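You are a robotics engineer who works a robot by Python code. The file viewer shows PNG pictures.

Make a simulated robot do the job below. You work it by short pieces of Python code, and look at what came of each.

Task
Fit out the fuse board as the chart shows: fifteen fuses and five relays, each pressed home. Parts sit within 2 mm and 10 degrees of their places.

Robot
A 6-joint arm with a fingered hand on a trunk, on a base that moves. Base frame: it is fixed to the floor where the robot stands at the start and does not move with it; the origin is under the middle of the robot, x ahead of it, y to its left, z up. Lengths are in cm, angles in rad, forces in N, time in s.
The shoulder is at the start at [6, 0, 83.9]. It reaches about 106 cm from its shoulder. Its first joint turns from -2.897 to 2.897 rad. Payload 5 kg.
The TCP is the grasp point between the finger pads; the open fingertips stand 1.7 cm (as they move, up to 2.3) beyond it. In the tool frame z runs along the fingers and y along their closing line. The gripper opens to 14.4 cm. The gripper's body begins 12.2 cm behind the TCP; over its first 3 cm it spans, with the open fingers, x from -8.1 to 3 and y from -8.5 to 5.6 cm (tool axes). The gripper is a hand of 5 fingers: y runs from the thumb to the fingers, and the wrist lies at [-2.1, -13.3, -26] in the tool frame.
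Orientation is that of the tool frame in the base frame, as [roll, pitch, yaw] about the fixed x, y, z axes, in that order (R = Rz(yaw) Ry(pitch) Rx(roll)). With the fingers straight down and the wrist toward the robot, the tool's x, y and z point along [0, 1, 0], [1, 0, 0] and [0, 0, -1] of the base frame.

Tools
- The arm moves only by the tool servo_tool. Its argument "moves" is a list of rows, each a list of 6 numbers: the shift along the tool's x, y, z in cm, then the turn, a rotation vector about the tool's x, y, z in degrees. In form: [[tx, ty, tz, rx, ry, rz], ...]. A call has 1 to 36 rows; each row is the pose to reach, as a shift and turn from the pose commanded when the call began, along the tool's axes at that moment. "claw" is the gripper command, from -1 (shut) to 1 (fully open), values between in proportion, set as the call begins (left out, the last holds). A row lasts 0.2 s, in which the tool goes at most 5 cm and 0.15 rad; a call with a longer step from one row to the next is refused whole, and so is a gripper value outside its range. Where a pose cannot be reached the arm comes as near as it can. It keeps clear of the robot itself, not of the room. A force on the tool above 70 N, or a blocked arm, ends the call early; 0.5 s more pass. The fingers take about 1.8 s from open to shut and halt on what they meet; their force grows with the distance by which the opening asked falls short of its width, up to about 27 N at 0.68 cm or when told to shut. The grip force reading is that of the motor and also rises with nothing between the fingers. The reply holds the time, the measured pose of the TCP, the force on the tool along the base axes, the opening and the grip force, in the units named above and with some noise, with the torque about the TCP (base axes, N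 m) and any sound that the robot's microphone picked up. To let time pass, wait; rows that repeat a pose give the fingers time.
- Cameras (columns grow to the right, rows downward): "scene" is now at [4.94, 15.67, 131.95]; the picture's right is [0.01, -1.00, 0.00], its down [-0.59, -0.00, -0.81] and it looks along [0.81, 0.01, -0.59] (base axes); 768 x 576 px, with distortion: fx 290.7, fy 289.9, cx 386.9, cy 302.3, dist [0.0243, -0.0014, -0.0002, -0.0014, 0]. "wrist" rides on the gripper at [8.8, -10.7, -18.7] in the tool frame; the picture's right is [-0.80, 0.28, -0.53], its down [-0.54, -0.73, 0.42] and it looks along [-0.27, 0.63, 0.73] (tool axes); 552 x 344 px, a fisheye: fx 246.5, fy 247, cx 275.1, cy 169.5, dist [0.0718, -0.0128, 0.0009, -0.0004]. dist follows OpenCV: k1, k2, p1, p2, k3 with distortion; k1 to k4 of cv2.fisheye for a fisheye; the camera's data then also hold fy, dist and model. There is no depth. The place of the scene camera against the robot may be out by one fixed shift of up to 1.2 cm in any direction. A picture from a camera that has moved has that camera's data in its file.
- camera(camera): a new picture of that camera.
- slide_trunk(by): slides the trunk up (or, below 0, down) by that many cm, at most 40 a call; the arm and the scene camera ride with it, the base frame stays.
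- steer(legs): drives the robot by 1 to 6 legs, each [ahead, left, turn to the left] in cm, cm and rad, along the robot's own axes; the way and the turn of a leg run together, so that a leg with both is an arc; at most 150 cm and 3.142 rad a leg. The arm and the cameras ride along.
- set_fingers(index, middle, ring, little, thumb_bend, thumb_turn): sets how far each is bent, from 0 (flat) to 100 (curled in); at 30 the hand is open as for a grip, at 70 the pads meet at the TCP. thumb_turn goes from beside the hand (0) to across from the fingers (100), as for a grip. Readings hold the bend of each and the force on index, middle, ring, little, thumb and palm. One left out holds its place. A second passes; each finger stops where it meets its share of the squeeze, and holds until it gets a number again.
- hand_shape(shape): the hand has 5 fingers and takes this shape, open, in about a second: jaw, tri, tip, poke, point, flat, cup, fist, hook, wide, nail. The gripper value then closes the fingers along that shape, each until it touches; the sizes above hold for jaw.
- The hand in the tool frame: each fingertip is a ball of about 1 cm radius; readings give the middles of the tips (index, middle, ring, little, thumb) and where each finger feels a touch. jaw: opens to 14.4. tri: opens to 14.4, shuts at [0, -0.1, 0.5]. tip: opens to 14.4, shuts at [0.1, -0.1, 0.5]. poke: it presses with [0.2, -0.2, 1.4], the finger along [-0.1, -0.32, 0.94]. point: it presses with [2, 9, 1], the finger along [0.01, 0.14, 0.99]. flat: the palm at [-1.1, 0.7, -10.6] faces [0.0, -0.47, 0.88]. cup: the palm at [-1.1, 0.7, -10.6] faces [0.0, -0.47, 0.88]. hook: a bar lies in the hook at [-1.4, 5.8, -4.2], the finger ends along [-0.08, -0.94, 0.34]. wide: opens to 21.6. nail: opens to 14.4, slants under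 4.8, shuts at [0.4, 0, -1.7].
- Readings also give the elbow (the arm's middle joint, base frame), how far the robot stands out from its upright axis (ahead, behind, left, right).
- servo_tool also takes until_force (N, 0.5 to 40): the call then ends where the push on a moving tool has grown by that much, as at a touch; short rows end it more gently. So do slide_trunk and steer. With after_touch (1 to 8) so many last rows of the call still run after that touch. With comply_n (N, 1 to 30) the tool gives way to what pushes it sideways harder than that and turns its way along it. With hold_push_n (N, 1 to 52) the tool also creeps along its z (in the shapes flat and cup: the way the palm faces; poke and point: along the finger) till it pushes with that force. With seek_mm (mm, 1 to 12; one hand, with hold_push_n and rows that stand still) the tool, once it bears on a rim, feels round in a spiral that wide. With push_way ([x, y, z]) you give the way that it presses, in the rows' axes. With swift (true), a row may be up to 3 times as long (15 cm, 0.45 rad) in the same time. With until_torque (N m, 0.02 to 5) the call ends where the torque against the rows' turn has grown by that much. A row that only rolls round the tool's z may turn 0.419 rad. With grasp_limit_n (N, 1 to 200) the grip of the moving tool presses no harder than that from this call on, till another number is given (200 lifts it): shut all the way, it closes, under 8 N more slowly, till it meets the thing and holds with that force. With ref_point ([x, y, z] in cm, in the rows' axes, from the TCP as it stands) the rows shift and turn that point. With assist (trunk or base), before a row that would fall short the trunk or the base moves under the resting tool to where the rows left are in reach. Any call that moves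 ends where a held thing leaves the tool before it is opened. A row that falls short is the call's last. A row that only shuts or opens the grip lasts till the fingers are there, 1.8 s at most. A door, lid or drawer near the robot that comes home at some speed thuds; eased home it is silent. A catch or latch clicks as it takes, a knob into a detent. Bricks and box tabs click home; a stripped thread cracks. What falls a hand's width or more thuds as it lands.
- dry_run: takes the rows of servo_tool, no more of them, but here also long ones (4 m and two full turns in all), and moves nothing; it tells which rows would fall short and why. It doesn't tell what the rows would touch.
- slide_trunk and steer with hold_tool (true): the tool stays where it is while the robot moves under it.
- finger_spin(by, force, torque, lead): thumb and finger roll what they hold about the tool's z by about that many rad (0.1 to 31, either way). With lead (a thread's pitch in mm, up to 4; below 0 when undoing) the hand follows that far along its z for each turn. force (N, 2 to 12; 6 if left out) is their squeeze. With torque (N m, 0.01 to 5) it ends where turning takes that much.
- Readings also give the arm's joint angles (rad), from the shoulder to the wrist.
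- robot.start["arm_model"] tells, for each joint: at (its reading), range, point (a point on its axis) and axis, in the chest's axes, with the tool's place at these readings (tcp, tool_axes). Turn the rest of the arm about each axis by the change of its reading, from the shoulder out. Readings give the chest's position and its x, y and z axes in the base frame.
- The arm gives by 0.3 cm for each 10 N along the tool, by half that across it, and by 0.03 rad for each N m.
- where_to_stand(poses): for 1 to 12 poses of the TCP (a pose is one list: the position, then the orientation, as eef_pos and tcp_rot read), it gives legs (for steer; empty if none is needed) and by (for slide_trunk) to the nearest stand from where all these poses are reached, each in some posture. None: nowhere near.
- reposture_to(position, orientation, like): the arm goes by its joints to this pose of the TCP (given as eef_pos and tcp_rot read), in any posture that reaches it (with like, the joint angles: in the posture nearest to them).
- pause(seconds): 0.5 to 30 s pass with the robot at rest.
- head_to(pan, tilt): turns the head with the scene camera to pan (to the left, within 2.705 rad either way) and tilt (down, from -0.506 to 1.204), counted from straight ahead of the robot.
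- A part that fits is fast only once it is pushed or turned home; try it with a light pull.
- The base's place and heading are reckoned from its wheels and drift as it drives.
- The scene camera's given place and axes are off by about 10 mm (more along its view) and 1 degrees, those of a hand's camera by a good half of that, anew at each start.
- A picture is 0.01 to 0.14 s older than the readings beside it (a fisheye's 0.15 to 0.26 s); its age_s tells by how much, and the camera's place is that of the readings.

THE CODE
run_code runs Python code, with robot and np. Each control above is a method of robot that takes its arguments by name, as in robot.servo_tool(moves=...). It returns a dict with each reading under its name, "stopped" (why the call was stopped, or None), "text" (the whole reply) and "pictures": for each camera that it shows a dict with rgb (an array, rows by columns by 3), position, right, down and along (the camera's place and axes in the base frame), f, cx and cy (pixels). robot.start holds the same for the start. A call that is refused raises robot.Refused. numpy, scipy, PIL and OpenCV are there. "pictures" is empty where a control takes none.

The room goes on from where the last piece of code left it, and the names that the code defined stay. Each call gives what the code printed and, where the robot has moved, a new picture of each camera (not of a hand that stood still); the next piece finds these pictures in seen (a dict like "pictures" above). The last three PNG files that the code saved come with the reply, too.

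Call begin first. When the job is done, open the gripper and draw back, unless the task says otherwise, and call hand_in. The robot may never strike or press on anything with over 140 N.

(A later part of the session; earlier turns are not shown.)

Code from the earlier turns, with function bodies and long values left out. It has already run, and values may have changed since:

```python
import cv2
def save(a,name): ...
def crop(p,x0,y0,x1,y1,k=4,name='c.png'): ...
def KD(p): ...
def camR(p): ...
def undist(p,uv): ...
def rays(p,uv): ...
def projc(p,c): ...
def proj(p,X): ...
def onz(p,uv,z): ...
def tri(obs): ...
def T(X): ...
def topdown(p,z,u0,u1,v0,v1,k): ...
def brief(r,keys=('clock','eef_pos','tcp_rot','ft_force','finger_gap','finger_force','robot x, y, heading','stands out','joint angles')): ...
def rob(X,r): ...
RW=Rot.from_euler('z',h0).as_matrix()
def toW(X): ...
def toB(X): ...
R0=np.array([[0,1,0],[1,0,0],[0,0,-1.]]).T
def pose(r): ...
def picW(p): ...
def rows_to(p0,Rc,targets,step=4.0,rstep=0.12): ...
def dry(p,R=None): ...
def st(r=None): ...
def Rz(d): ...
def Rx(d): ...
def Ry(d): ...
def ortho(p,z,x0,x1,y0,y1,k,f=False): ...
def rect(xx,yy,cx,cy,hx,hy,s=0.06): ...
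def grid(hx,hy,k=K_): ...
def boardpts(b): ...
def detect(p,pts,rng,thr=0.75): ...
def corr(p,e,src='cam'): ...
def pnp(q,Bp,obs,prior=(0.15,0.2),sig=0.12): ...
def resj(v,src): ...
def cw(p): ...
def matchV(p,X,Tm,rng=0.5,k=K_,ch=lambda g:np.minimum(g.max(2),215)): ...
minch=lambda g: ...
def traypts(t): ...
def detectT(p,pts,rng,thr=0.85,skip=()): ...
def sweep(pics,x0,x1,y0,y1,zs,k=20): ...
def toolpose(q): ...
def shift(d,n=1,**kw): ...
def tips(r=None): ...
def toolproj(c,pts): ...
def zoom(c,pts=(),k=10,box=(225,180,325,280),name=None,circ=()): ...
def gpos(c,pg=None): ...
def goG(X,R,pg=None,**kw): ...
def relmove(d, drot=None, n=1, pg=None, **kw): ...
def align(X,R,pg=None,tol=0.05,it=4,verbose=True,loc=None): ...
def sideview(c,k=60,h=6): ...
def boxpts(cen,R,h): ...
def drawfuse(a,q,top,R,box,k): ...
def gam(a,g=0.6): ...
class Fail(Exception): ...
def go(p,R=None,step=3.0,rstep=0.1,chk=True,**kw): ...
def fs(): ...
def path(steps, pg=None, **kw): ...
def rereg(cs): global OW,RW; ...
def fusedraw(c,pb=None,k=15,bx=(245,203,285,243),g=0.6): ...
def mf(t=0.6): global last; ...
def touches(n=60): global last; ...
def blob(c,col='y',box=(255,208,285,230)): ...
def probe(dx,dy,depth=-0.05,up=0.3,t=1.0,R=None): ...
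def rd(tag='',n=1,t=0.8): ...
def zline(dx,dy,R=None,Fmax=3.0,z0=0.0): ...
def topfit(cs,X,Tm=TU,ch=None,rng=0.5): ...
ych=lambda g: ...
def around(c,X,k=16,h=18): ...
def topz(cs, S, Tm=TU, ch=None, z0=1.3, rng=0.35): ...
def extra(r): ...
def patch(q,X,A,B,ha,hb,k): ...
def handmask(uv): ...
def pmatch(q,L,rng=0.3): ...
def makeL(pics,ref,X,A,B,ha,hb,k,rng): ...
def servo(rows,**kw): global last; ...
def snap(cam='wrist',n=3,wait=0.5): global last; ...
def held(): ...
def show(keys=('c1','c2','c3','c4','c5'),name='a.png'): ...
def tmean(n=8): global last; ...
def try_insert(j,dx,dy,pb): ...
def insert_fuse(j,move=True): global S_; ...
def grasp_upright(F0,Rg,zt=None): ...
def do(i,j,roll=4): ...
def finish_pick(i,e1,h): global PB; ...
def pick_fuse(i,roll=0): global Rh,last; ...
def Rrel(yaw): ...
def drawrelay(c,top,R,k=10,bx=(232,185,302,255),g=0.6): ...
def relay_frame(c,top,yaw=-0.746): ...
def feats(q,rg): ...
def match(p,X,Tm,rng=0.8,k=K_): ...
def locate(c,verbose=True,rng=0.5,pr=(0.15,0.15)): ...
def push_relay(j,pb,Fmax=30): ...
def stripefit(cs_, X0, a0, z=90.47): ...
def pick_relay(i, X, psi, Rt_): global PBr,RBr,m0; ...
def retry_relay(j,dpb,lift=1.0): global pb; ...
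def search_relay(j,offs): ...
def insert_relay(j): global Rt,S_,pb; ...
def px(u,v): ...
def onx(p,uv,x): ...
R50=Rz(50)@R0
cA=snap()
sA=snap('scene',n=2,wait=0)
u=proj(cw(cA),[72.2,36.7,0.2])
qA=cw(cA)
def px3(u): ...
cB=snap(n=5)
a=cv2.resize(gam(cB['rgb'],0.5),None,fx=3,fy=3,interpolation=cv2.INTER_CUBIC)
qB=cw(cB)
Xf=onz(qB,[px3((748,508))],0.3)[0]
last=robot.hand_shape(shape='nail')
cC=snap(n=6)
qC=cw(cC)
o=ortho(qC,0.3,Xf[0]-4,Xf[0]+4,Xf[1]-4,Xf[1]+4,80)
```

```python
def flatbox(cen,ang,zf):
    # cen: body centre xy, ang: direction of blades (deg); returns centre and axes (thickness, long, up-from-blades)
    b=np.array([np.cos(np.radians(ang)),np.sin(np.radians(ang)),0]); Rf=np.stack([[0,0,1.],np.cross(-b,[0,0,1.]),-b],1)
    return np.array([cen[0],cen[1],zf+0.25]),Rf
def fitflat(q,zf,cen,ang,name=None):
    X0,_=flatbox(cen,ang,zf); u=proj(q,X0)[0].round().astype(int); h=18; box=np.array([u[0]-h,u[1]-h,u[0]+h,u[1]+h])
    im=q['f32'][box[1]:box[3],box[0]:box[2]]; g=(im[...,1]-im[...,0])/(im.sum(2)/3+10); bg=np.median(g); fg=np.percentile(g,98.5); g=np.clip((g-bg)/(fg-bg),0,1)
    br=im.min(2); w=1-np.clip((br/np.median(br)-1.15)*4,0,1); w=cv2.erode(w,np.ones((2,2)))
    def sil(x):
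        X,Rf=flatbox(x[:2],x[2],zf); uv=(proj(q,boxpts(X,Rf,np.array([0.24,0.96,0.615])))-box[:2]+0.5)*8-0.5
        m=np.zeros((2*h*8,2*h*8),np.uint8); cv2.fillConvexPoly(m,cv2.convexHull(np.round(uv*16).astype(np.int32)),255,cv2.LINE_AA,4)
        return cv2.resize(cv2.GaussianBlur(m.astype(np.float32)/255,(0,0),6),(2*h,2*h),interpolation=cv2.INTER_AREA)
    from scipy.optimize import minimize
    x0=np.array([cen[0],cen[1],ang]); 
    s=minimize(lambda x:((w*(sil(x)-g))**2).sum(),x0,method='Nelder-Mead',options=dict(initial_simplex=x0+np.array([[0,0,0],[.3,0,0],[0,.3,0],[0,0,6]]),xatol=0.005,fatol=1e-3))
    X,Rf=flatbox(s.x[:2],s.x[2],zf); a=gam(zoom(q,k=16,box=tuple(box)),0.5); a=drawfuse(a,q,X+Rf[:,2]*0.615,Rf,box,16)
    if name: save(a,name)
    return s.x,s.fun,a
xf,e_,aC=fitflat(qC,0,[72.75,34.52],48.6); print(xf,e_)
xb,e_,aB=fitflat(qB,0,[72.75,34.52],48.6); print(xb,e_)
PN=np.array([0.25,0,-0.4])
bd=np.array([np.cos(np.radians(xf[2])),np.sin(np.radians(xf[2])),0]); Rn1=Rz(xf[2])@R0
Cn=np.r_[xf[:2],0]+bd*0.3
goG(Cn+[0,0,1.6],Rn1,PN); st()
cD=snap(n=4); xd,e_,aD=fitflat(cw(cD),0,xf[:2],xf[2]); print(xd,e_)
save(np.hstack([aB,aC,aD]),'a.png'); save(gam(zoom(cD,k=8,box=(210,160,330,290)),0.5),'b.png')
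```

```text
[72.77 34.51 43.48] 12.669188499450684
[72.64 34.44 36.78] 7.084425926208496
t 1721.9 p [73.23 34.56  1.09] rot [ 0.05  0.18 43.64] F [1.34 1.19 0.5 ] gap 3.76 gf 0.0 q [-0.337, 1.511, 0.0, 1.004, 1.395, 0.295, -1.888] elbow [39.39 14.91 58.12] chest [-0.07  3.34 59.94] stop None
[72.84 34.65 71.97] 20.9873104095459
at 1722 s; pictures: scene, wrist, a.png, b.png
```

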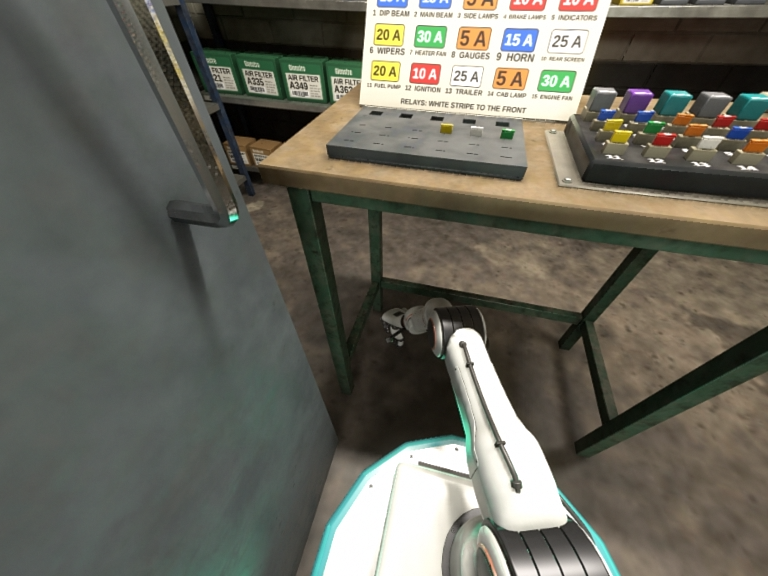

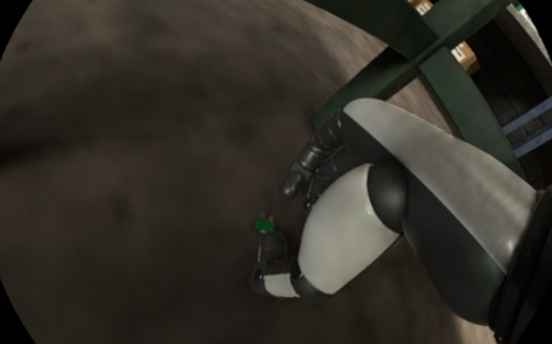

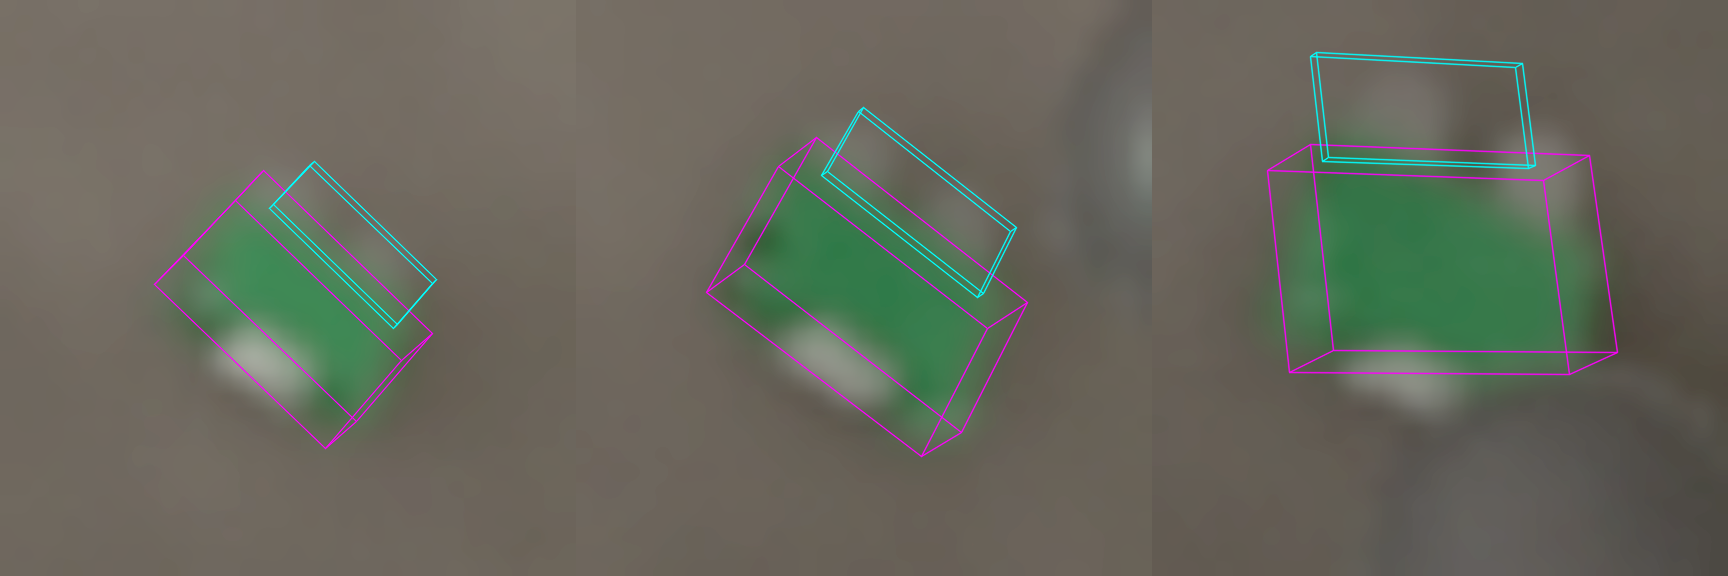

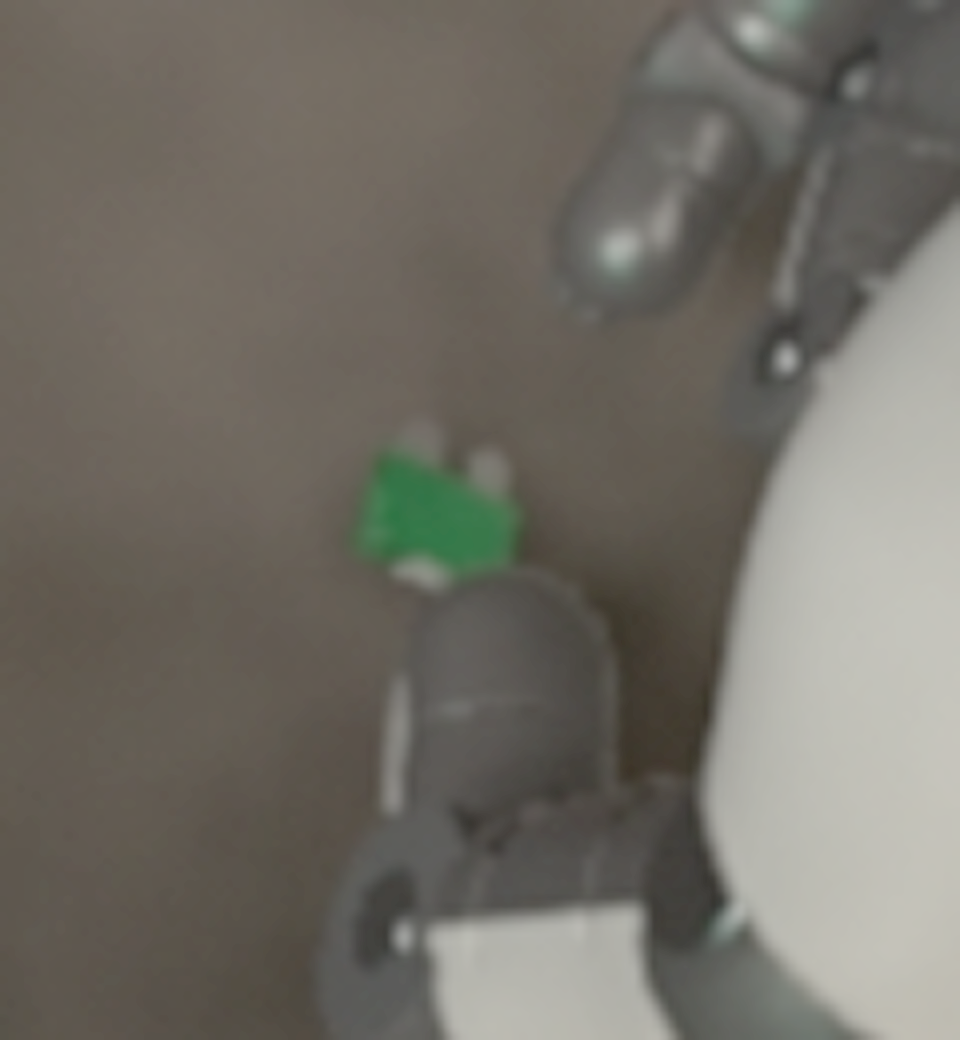

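```python
print(mf(1.0))
ang=48.6; bd=np.array([np.cos(np.radians(ang)),np.sin(np.radians(ang)),0]); Rn1=Rz(ang)@R0
Cn=np.array([72.78,34.53,0])+bd*0.3
goG(Cn+[0,0,0.9],Rn1,PN); st(); print(mf())
r=shift([0,0,-1.5],8,until_force=2.5); st(); print(mf(),last['finger forces'],last.get('touch'),last['fingertips'])
cE=snap(n=4); qE=cw(cE); p_,R_=pose(last); print('PN',p_+R_@PN)
zf=(p_+R_@PN)[2]
o=gam(ortho(qE,0.4,Cn[0]-4,Cn[0]+4,Cn[1]-4,Cn[1]+4,100),0.5); cv2.circle(o,(400,400),4,(255,0,255),-1)
save(o,'a.png'); save(gam(zoom(cE,k=8,box=(210,160,330,290)),0.5),'b.png')
```

```text
[-0.05  0.06 -0.2 ]
t 1724.0 p [73.09 34.53  0.45] rot [-0.2   0.01 48.51] F [-0.37  0.15  0.7 ] gap 3.76 gf 0.0 q [-0.325, 1.543, 0.0, 0.953, 1.269, 0.36, -1.876] elbow [39.38 14.61 56.85] chest [-0.07  3.34 59.94] stop None
[ 0.18 -0.22 -0.23]
t 1726.7 p [73.17 34.58 -0.48] rot [-0.09 -0.08 48.45] F [ 1.37 -0.34  2.3 ] gap 3.63 gf 0.1 q [-0.323, 1.571, 0.0, 0.923, 1.269, 0.361, -1.874] elbow [39.61 14.24 56.44] chest [-0.08  3.33 59.93] stop stopped in row 8: the force on the tool changed by as much as was asked; the commanded pose now lies on the row's line, as far along as the tool got
[ 0.95 -0.4   2.13] [1.5, 0.1, 0.1, 0.0, 0.0, 0.0] [[0.74, 2.29, -0.49], None, None, None, None] [[0.31, 2.83, -1.59], [-1.24, -0.58, -6.8], [-3.47, -1.02, -7.83], [-5.08, -1.18, -8.72], [0.2, -2.89, -1.79]]
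PN [72.97 34.74 -0.1 ]
at 1728 s; pictures: scene, wrist, a.png, b.png
```

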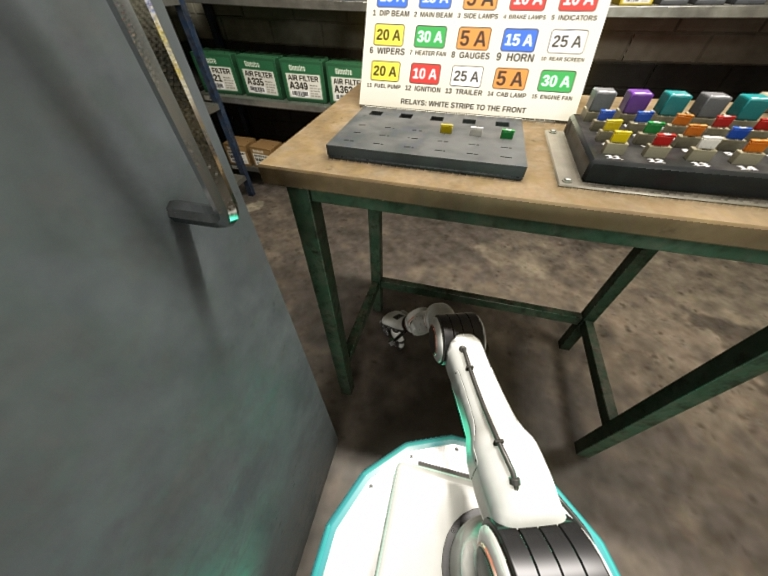

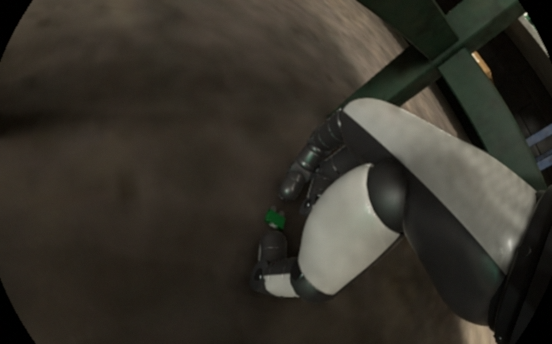

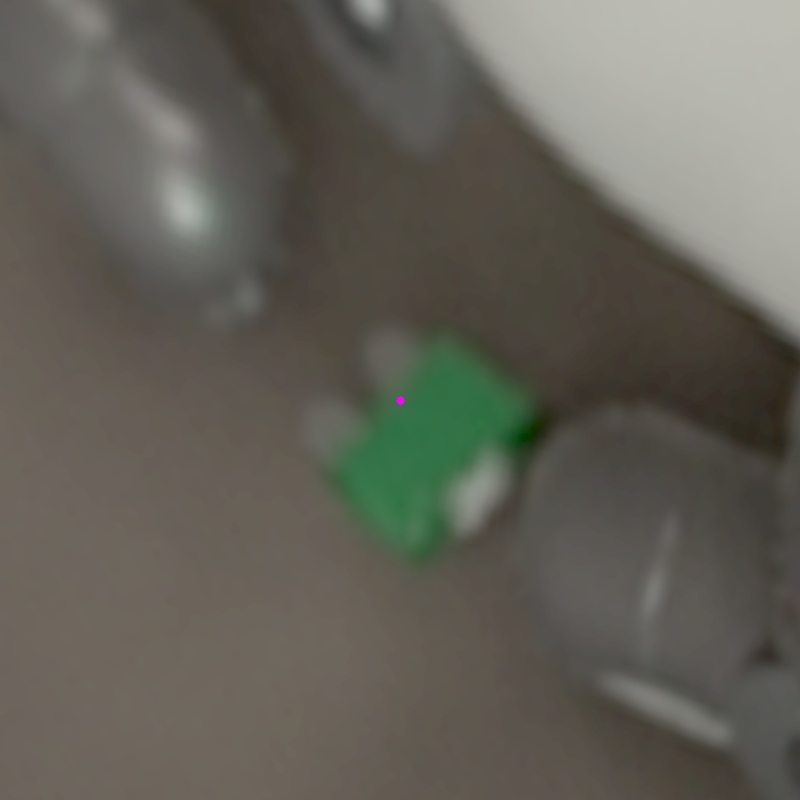

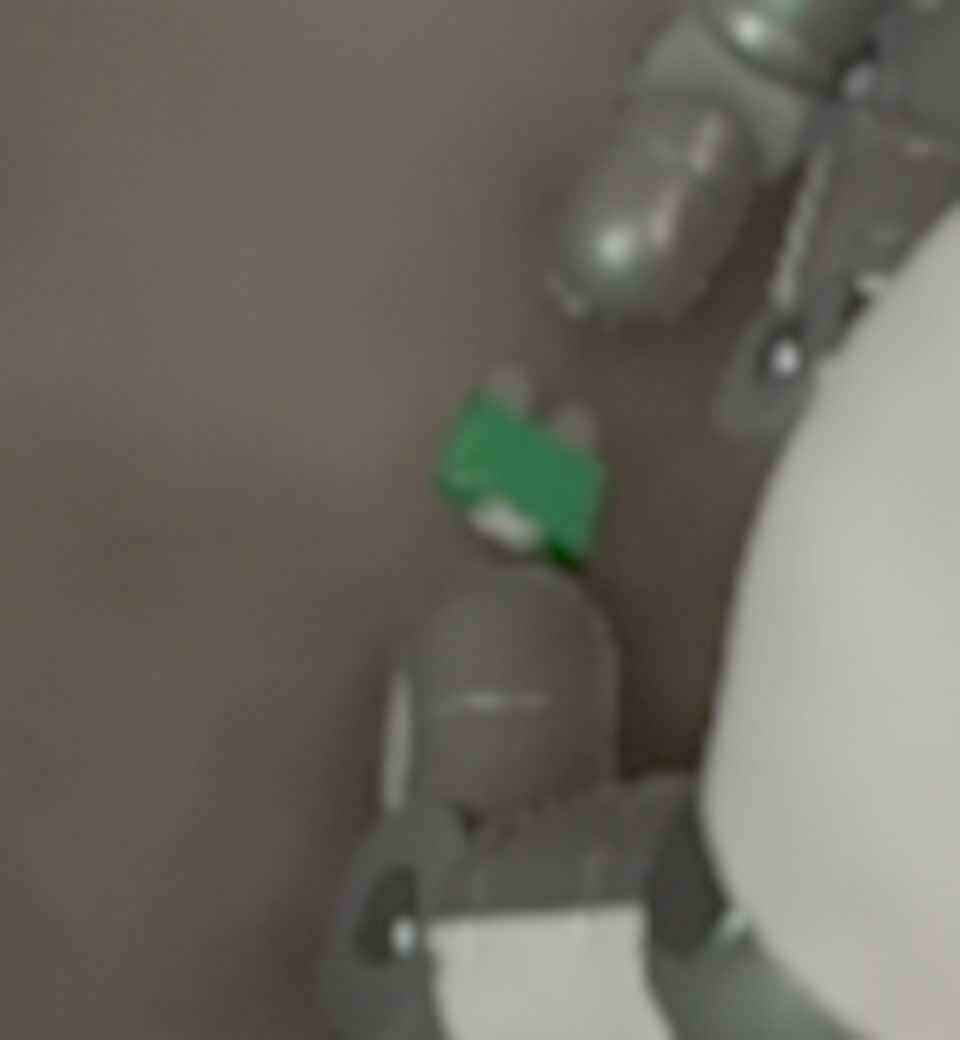

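```python
servo([[0]*6]*3,claw=-1,grasp_limit_n=5,hold_push_n=3); st(); print(last['finger forces'],last.get('touch'),last['fingertips'])
cF=snap(n=4); print(last['finger forces'],last.get('touch'),last['fingertips'],last['mean force'])
save(gam(zoom(cF,k=12,box=(240,180,310,260)),0.5),'a.png')
```

```text
t 1730.1 p [73.09 34.47 -0.72] rot [-0.15  0.04 48.34] F [-0.52  0.32  2.9 ] gap 1.24 gf 5.5 q [-0.325, 1.574, 0.0, 0.92, 1.264, 0.361, -1.869] elbow [39.31 14.41 56.01] chest [-0.08  3.33 59.94] stop None
[5.9, 0.1, 0.1, 0.0, 5.3, 0.1] [[-0.04, 0.79, -0.67], None, None, None, [-0.14, -1.18, -0.71]] [[0.53, 1.51, -1.6], [-1.19, -0.46, -7.92], [-3.55, -0.85, -8.89], [-5.22, -0.89, -9.72], [0.33, -2.01, -1.79]]
[5.8, 0.0, 0.1, 0.0, 5.3, 0.0] [[-0.02, 0.86, -0.73], None, None, None, [-0.2, -1.19, -0.68]] [[0.53, 1.51, -1.6], [-1.17, -0.4, -8.11], [-3.54, -0.78, -9.14], [-5.2, -0.97, -9.86], [0.33, -2.01, -1.79]] [0.37, 0.01, 2.76]
at 1731 s; pictures: scene, wrist, a.png
```

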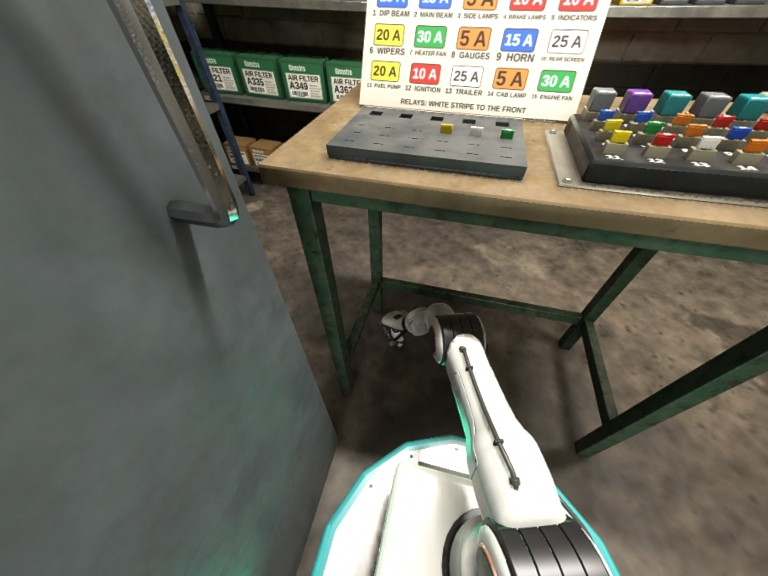

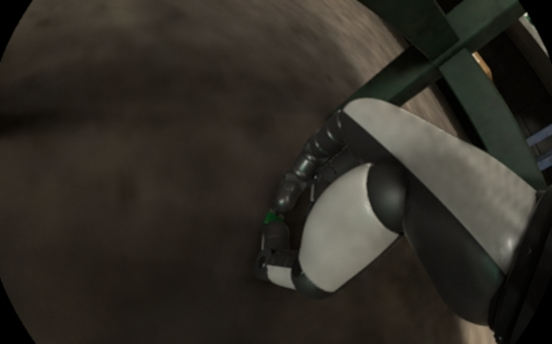

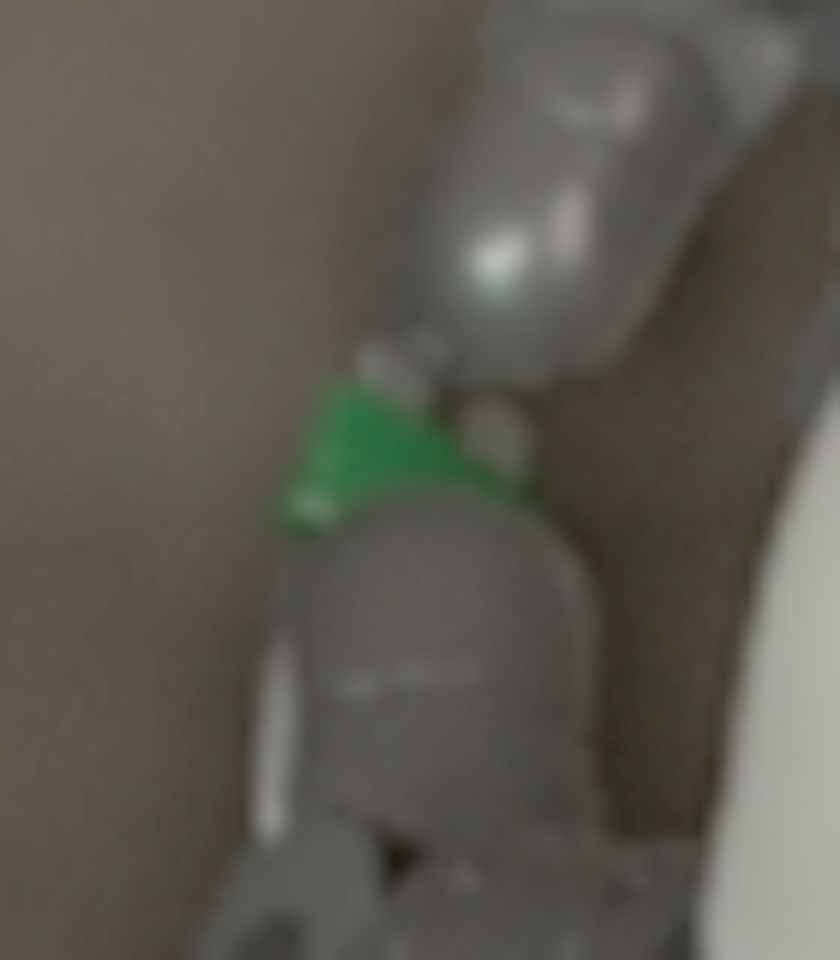

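```python
def fi(): print('   t',last['clock'],'p',pose(last)[0],'F',np.array(last.get('mean force',last['ft_force']))@RW,'ff',last['finger forces'][0],last['finger forces'][4],'touch',(last.get('touch') or [None]*5)[0],(last.get('touch') or [None]*5)[4],'tips',last['fingertips'][0],last['fingertips'][4],last['stopped'])
shift([0,0,0.8],2); fi()
cG=snap(n=4); fi()
save(np.hstack([gam(zoom(c,k=12,box=(240,180,310,260)),0.5) for c in (cF,cG)]),'a.png')
```

```text
t 1731.5 p [73.17 34.54  0.1 ] F [-0.65  0.26  0.5 ] ff 4.5 4.6 touch [-0.13, 0.7, -0.63] [-0.18, -1.2, -0.75] tips [0.53, 1.51, -1.6] [0.33, -2.01, -1.79] None
   t 1732.0 p [73.18 34.55  0.12] F [0.58 0.04 0.32] ff 4.5 4.5 touch [-0.23, 0.7, -0.73] [-0.21, -1.22, -0.69] tips [0.53, 1.51, -1.6] [0.33, -2.01, -1.79] None
at 1732 s; pictures: scene, wrist, a.png
```

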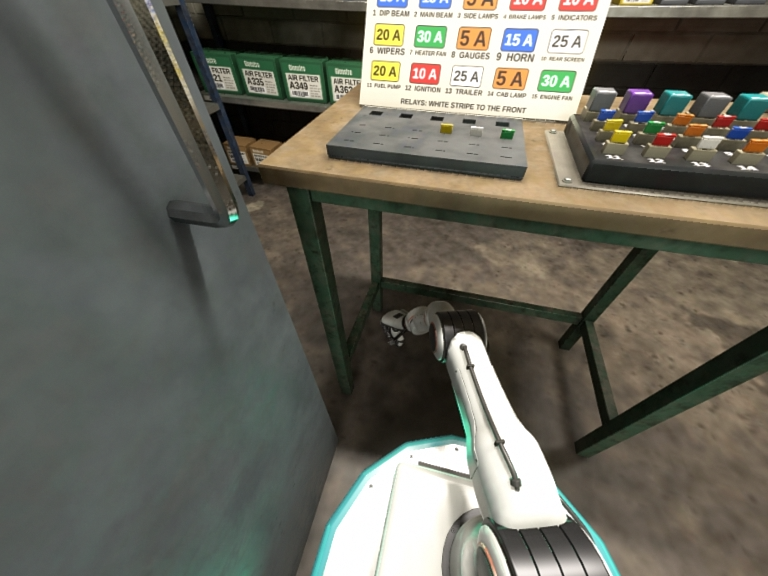

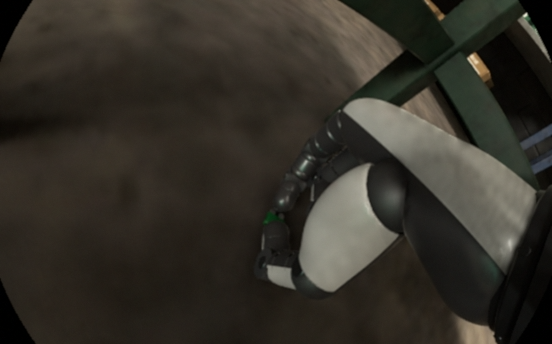

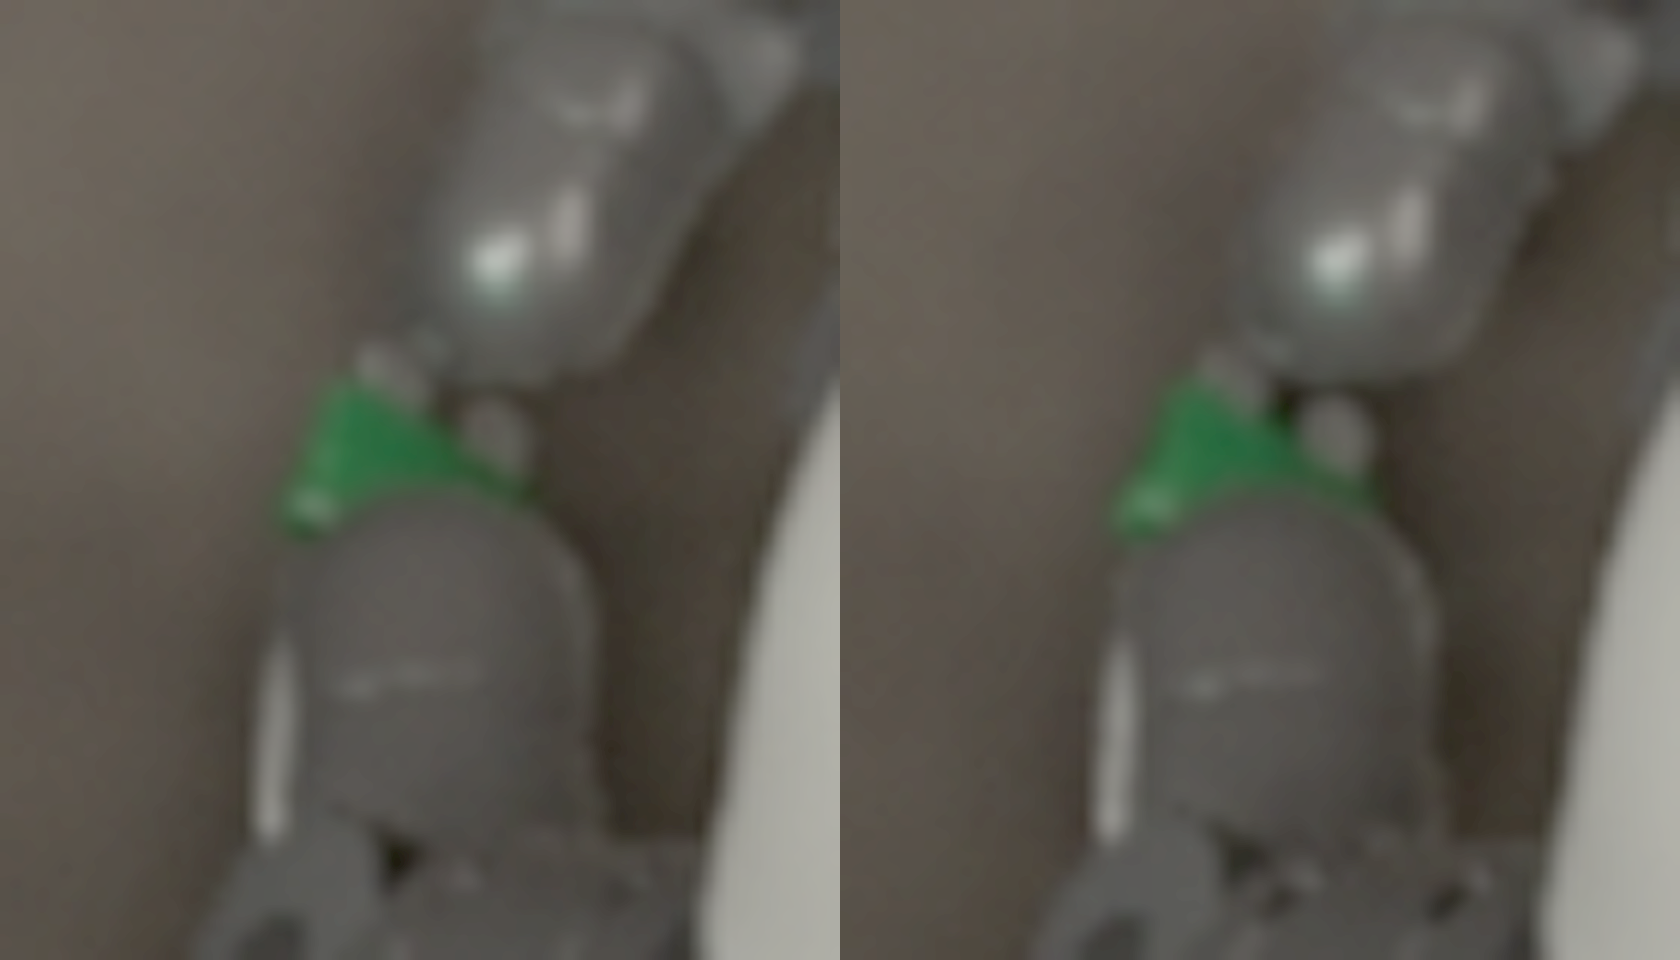

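```python
for P_,yw in (([55,22,0.2],90),([50,22,0.2],120),([48,22,0.2],135),([48,22,0.2],150),([60,20,0.2],135),([55,28,0.2],135),([62,15,0.2],35),([62,5,0.2],25)):
    print(P_,yw,dry(np.array(P_,float),Rz(yw)@R0).split('fingertips')[0][:300])
fi()
```

```text
[55, 22, 0.2] 90 every row is in reach

[50, 22, 0.2] 120 every row is in reach

[48, 22, 0.2] 135 every row is in reach

[48, 22, 0.2] 150 would fall short: row 6 (row 6: joint 6 at its end (1 is at the shoulder); short by 1.7 cm and 0.105 rad; another posture of the arm reaches the last pose; with assist the robot looks for a place from which the rows are in reach)

[60, 20, 0.2] 135 every row is in reach

[55, 28, 0.2] 135 every row is in reach

[62, 15, 0.2] 35 every row is in reach

[62, 5, 0.2] 25 would fall short: row 4 (row 4: joint 6 at its end (1 is at the shoulder); short by 2.0 cm and 0.035 rad; another posture of the arm reaches the last pose; with assist the robot looks for a place from which the rows are in reach)

   t 1732.0 p [73.18 34.55  0.12] F [0.58 0.04 0.32] ff 4.5 4.5 touch [-0.23, 0.7, -0.73] [-0.21, -1.22, -0.69] tips [0.53, 1.51, -1.6] [0.33, -2.01, -1.79] None
at 1732 s; pictures: scene, wrist
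```

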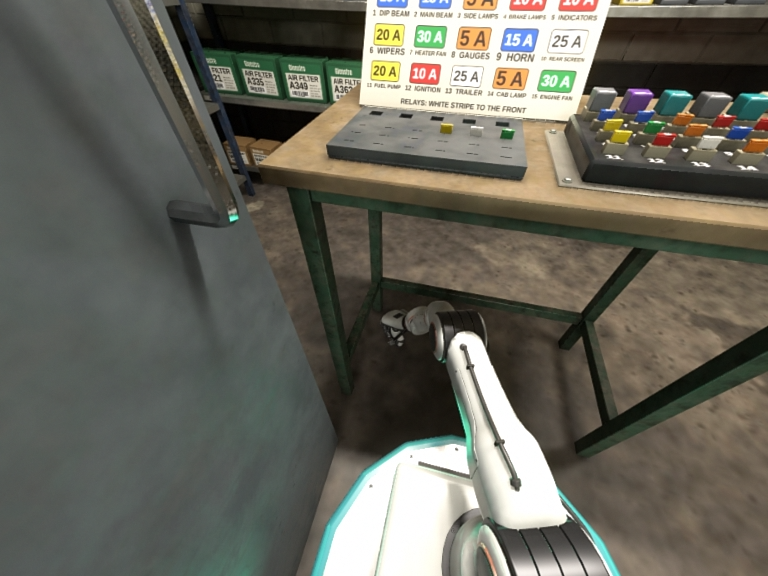

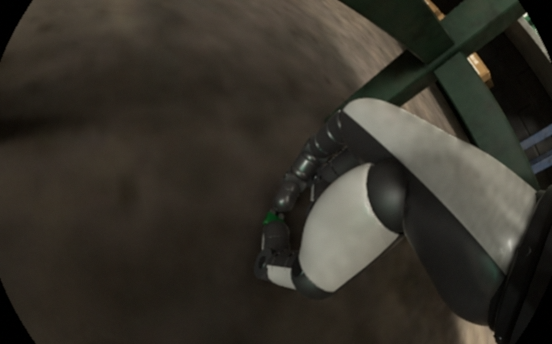

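```python
go(np.array([66,25,0.7]),Rz(70)@R0,step=1.5,rstep=0.06); fi()
assert held()
go(np.array([58,20,0.7]),Rz(137)@R0,step=1.5,rstep=0.07); fi(); st()
cH=snap(n=4); fi()
save(np.hstack([gam(zoom(c,k=12,box=(240,180,310,260)),0.5) for c in (cG,cH)]),'a.png')
print(dry(np.array([58,20,1.5]),Rz(47)@R0).split('fingertips')[0])
```

```text
t 1734.0 p [67.   26.3   0.58] rot [-0.17 -0.07 66.73] F [ 0.18 -0.61 -0.2 ] gap 0.0 gf 0.0 q [-0.175, 1.431, 0.0, 1.213, 1.236, 0.621, -2.414] elbow [40.78  9.03 61.04] chest [-0.07  3.32 59.93] stop stopped in row 8: the held thing left the tool; the commanded pose is now the measured one
Traceback (most recent call last):
  File "code98", line 1, in <module>
    go(np.array([66,25,0.7]),Rz(70)@R0,step=1.5,rstep=0.06); fi()
    ~~^^^^^^^^^^^^^^^^^^^^^^^^^^^^^^^^^^^^^^^^^^^^^^^^^^^^^
  File "code35", line 9, in go
    st(); raise Fail(str(r['stopped'])+' short '+str(p1-p))
          ^^^^^^^^^^^^^^^^^^^^^^^^^^^^^^^^^^^^^^^^^^^^^^^^^
Fail: stopped in row 8: the held thing left the tool; the commanded pose is now the measured one short [ 1.    1.3  -0.12]
at 1734 s; pictures: scene, wrist
```

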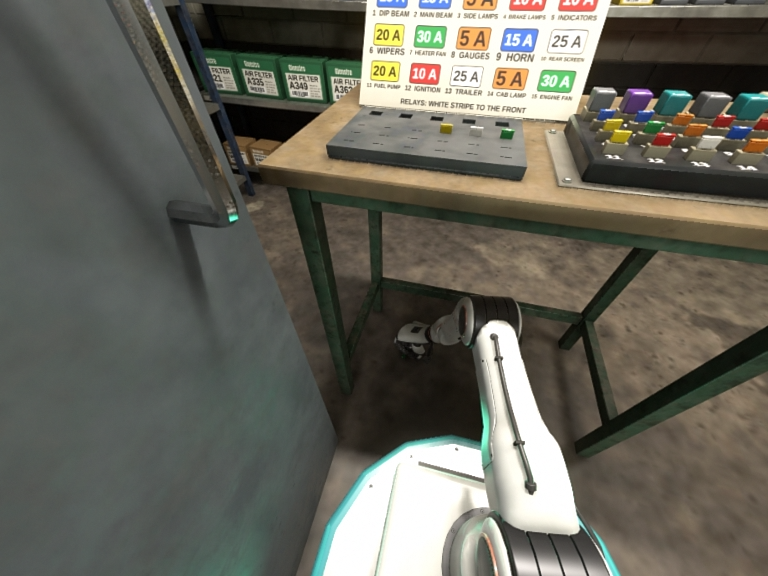

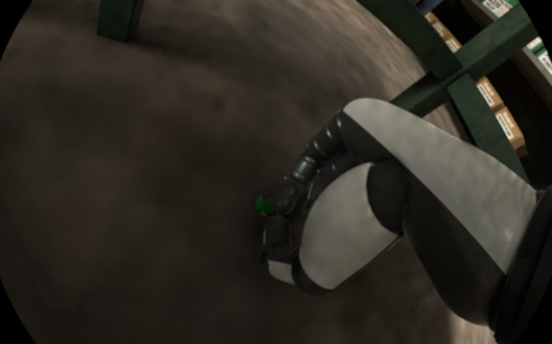

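```python
cH=snap(n=4)
shift([0,0,2.0],2); servo([[0]*6]*3,claw=-0.55)
cI=snap(n=5); qI=cw(cI)
def greenxy(q,z=0.35,box=(200,140,330,290)):
    im=q['f32'][box[1]:box[3],box[0]:box[2]]; g=(im[...,1]-im[...,0])/(im.sum(2)/3+10); g=cv2.GaussianBlur(g,(0,0),1.5)
    iy,ix=np.unravel_index(g.argmax(),g.shape); yy,xx=np.mgrid[:g.shape[0],:g.shape[1]]; m=(g>0.45*g.max())&((xx-ix)**2+(yy-iy)**2<200)
    return onz(q,[[xx[m].mean()+box[0],yy[m].mean()+box[1]]],z)[0],g.max()
Xf,gm=greenxy(qI); print(Xf,gm, greenxy(cw(cH)))
def topview(q,X,z=0.4,r=3,k=100):
    o=gam(ortho(q,z,X[0]-r,X[0]+r,X[1]-r,X[1]+r,k),0.5); cv2.circle(o,(r*k,r*k),3,(255,0,255),-1); return o
save(np.hstack([topview(qI,Xf),topview(cw(cH),Xf)]),'a.png')
```

```text
[66.16 27.86  0.35] 1.1227239 (array([66.  , 27.89,  0.35]), np.float32(1.1274137))
at 1737 s; pictures: scene, wrist, a.png
```

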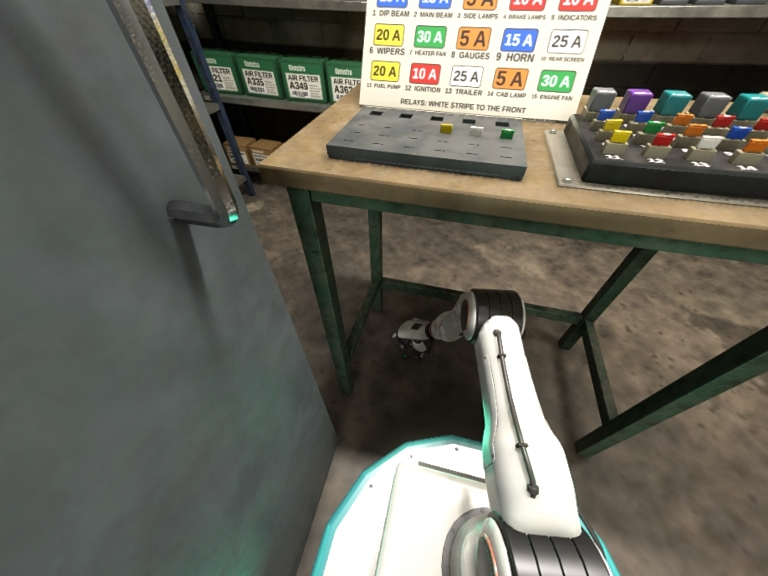

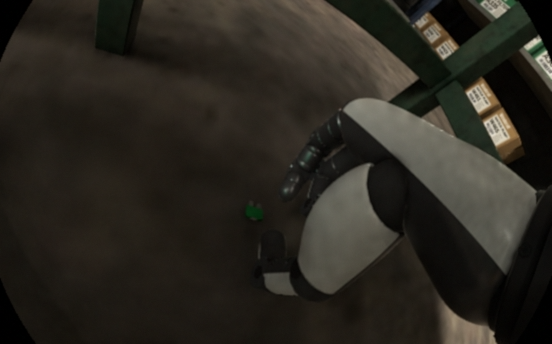

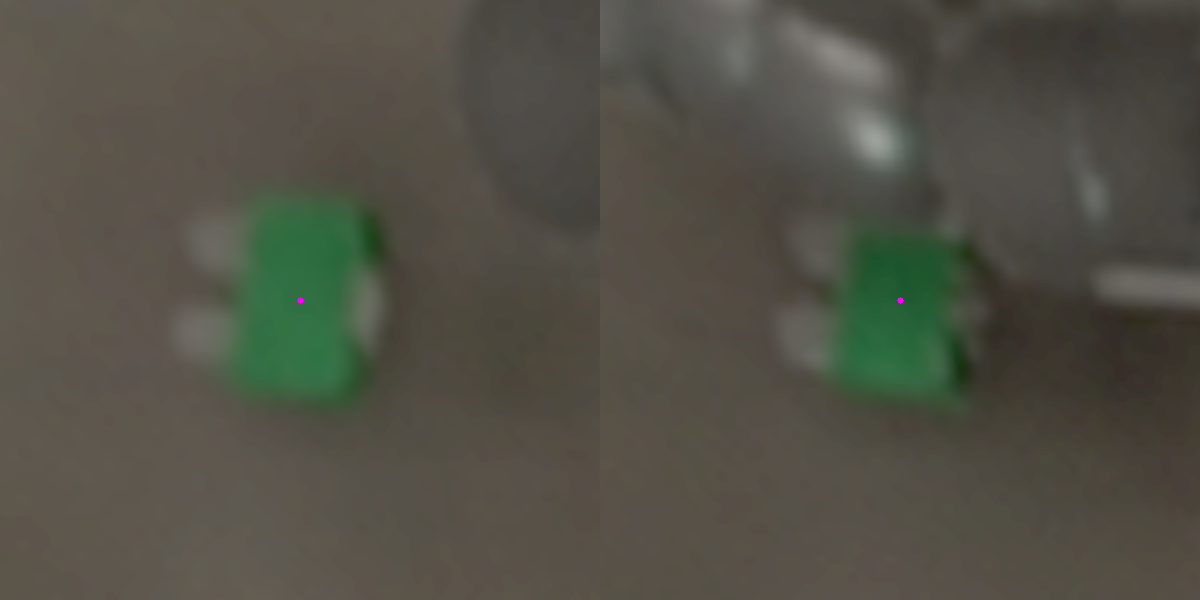

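```python
def dryw(wps):
    p0,Rc=pose(last); rows=rows_to(p0,Rc,[(np.array(p,float),R) for p,R in wps],6,0.2)
    return len(rows),robot.dry_run(moves=rows)['text'].split('fingertips')[0]
w=[([66,22,8],Rz(55)@R0),([66,22,8],Rz(40)@Ry(15)@R0),([66,22,8],Rz(20)@Ry(18)@R0),([66,22,8],Rz(-6)@Ry(15)@R0),([66,25,5],Rz(-6)@R0),([66.1,27.8,-0.5],Rz(-6)@R0)]
print(dryw(w))
print(dryw([([66,25,5],Rz(-6)@R0),([66.1,27.8,-0.5],Rz(-6)@R0)]))
```

```text
(13, 'every row is in reach\n')
(9, 'would fall short: row 5, 6, 7, 8, 9 (row 5: joint 6 at its end (1 is at the shoulder); short by 0.4 cm and 0.192 rad; another posture of the arm reaches the last pose; with assist the robot looks for a place from which the rows are in reach)\n')
at 1737 s; pictures: scene, wrist
```

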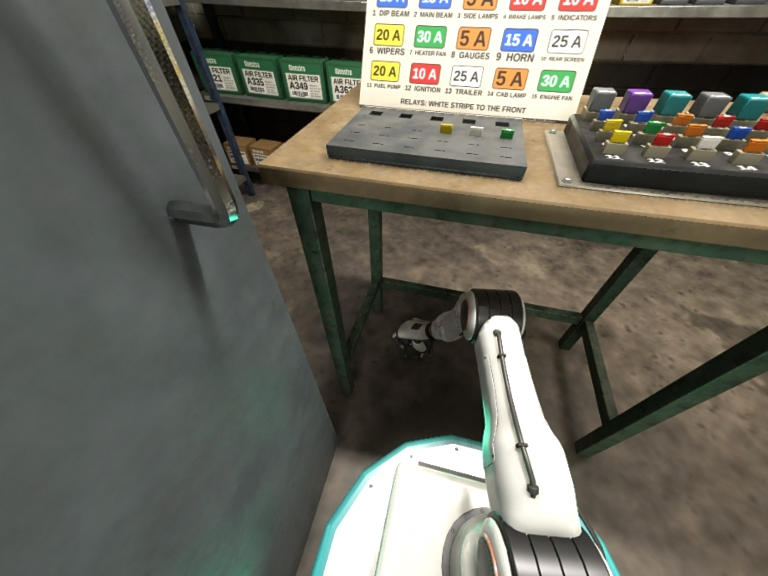

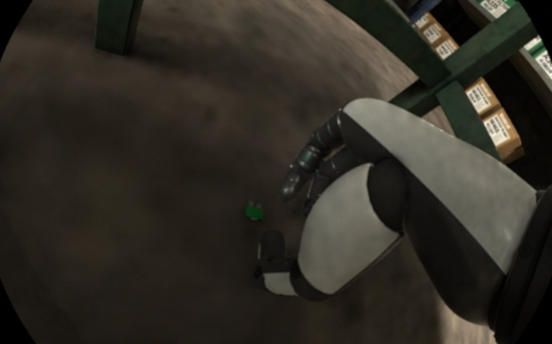

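```python
for p_,R_ in w[:5]:
    go(np.array(p_,float),R_,step=2,rstep=0.06); st()
cJ=snap(n=5); qJ=cw(cJ); Xf,gm=greenxy(qJ); print(Xf,gm)
save(topview(qJ,Xf),'a.png')
```

```text
t 1738.7 p [65.95 21.98  7.86] rot [ 0.1  -0.06 55.1 ] F [-0.33 -0.3   0.2 ] gap 3.3 gf 0.0 q [-0.122, 1.182, 0.0, 1.543, 1.534, 0.546, -2.553] elbow [39.88  7.67 69.66] chest [-0.07  3.31 59.93] stop None
t 1740.7 p [66.02 22.08  8.19] rot [-5.05 14.18 39.41] F [ 0.59 -0.13  0.4 ] gap 3.3 gf 0.0 q [-0.232, 1.169, 0.0, 1.443, 0.705, 0.283, -1.265] elbow [39.02 10.87 70.06] chest [-0.08  3.32 59.93] stop None
t 1742.3 p [65.97 22.12  7.93] rot [-3.23 17.83 19.97] F [-0.54  0.   -0.1 ] gap 3.3 gf 0.1 q [-0.265, 1.173, 0.0, 1.433, 0.086, 0.239, -0.288] elbow [39.09 12.2  70.23] chest [-0.08  3.32 59.93] stop None
t 1744.4 p [65.94 21.89  7.92] rot [ 0.61 15.04 -5.97] F [ 0.33  0.3  -0.3 ] gap 3.3 gf 0.0 q [-0.314, 1.143, 0.0, 1.511, -0.927, 0.232, 1.185] elbow [37.96 13.68 71.11] chest [-0.08  3.32 59.93] stop None
t 1746.0 p [66.07 25.    5.05] rot [-0.12 -0.03 -5.75] F [-0.61 -0.18 -0.3 ] gap 3.3 gf 0.0 q [-0.429, 1.21, 0.0, 1.609, -2.363, 0.464, 2.601] elbow [36.96 17.39 68.84] chest [-0.09  3.33 59.94] stop None
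[66.09 27.75  0.35] 1.0940032
at 1746 s; pictures: scene, wrist, a.png
```

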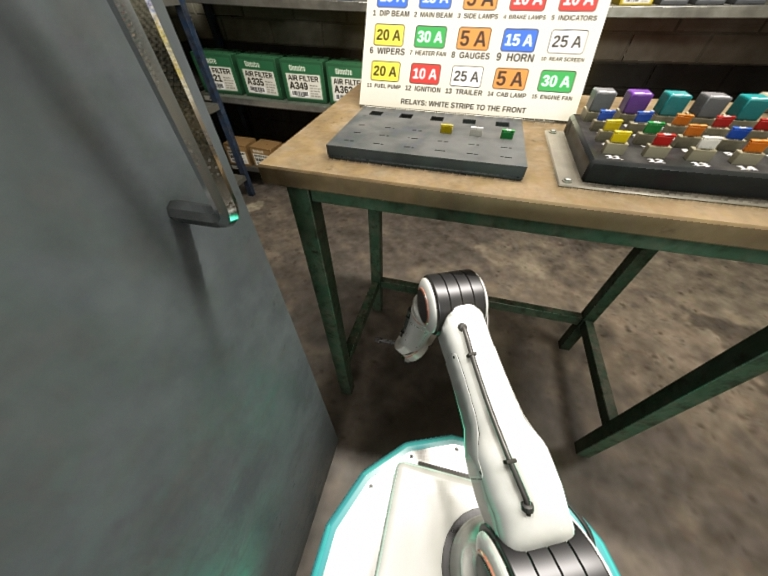

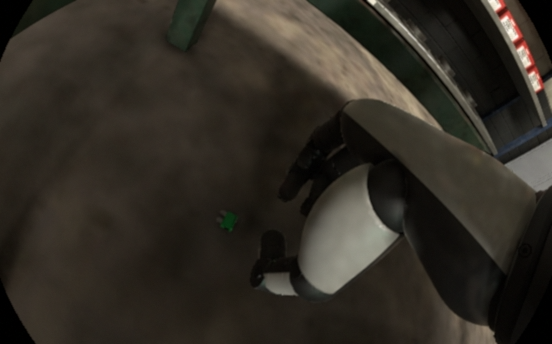

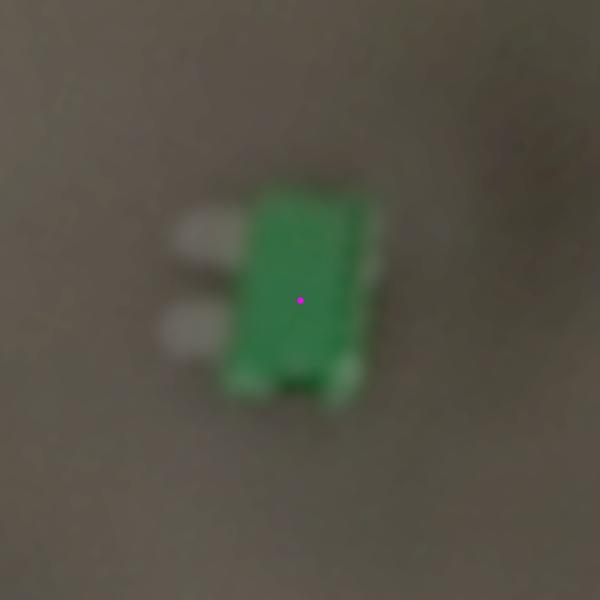

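```python
Rn2=Rz(-7.5)@R0; PN=np.array([0.45,-0.1,-0.6]); Cn=np.array([66.12,27.75,0])
goG(Cn+[0,0,1.2],Rn2,PN,step=1.5); st(); print(mf())
r=shift([0,0,-1.8],10,until_force=2.0); mf(); fi()
cK=snap(n=5); qK=cw(cK); p_,R_=pose(last); print('PN',p_+R_@PN)
def toolview(c,zt=-1.0,r=3,k=120):
    # picture of the plane z=zt of the tool frame: tool +y up, tool +x left
    q=cw(c); ys=r-(np.arange(2*r*k)+.5)/k; xx,yy=np.meshgrid(ys,ys); X=np.stack([xx,yy,np.full_like(xx,zt)],-1).reshape(-1,3)
    uv=proj(q,c['tp']+X@c['tR'].T).reshape(xx.shape+(2,)).astype(np.float32); f=c['f32']; 
    o=cv2.remap(f,uv[...,0],uv[...,1],cv2.INTER_CUBIC); o=gam(np.clip(o*min(3,70/np.median(o)),0,255),0.7)
    for i in range(-r,r+1):
        for j in range(-r,r+1): cv2.circle(o,((r-i)*k,(r-j)*k),3 if (i or j) else 6,(255,0,255),-1)
    return o
save(toolview(cK,-0.9),'a.png')
```

```text
t 1747.7 p [66.02 27.29  0.57] rot [-0.18 -0.08 -7.7 ] F [-0.28  0.11  0.8 ] gap 3.3 gf 0.1 q [-0.475, 1.342, 0.0, 1.468, -2.244, 0.482, 2.541] elbow [37.55 19.41 64.17] chest [-0.09  3.33 59.94] stop None
[ 0.01  0.04 -0.18]
   t 1751.1 p [66.27 27.31 -0.55] F [-0.47 -0.42  1.69] ff 2.2 0.0 touch [0.76, 2.09, -0.48] None tips [0.31, 2.62, -1.63] [0.36, -2.75, -1.74] None
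PN [66.23 27.76  0.05]
at 1752 s; pictures: scene, wrist, a.png
```

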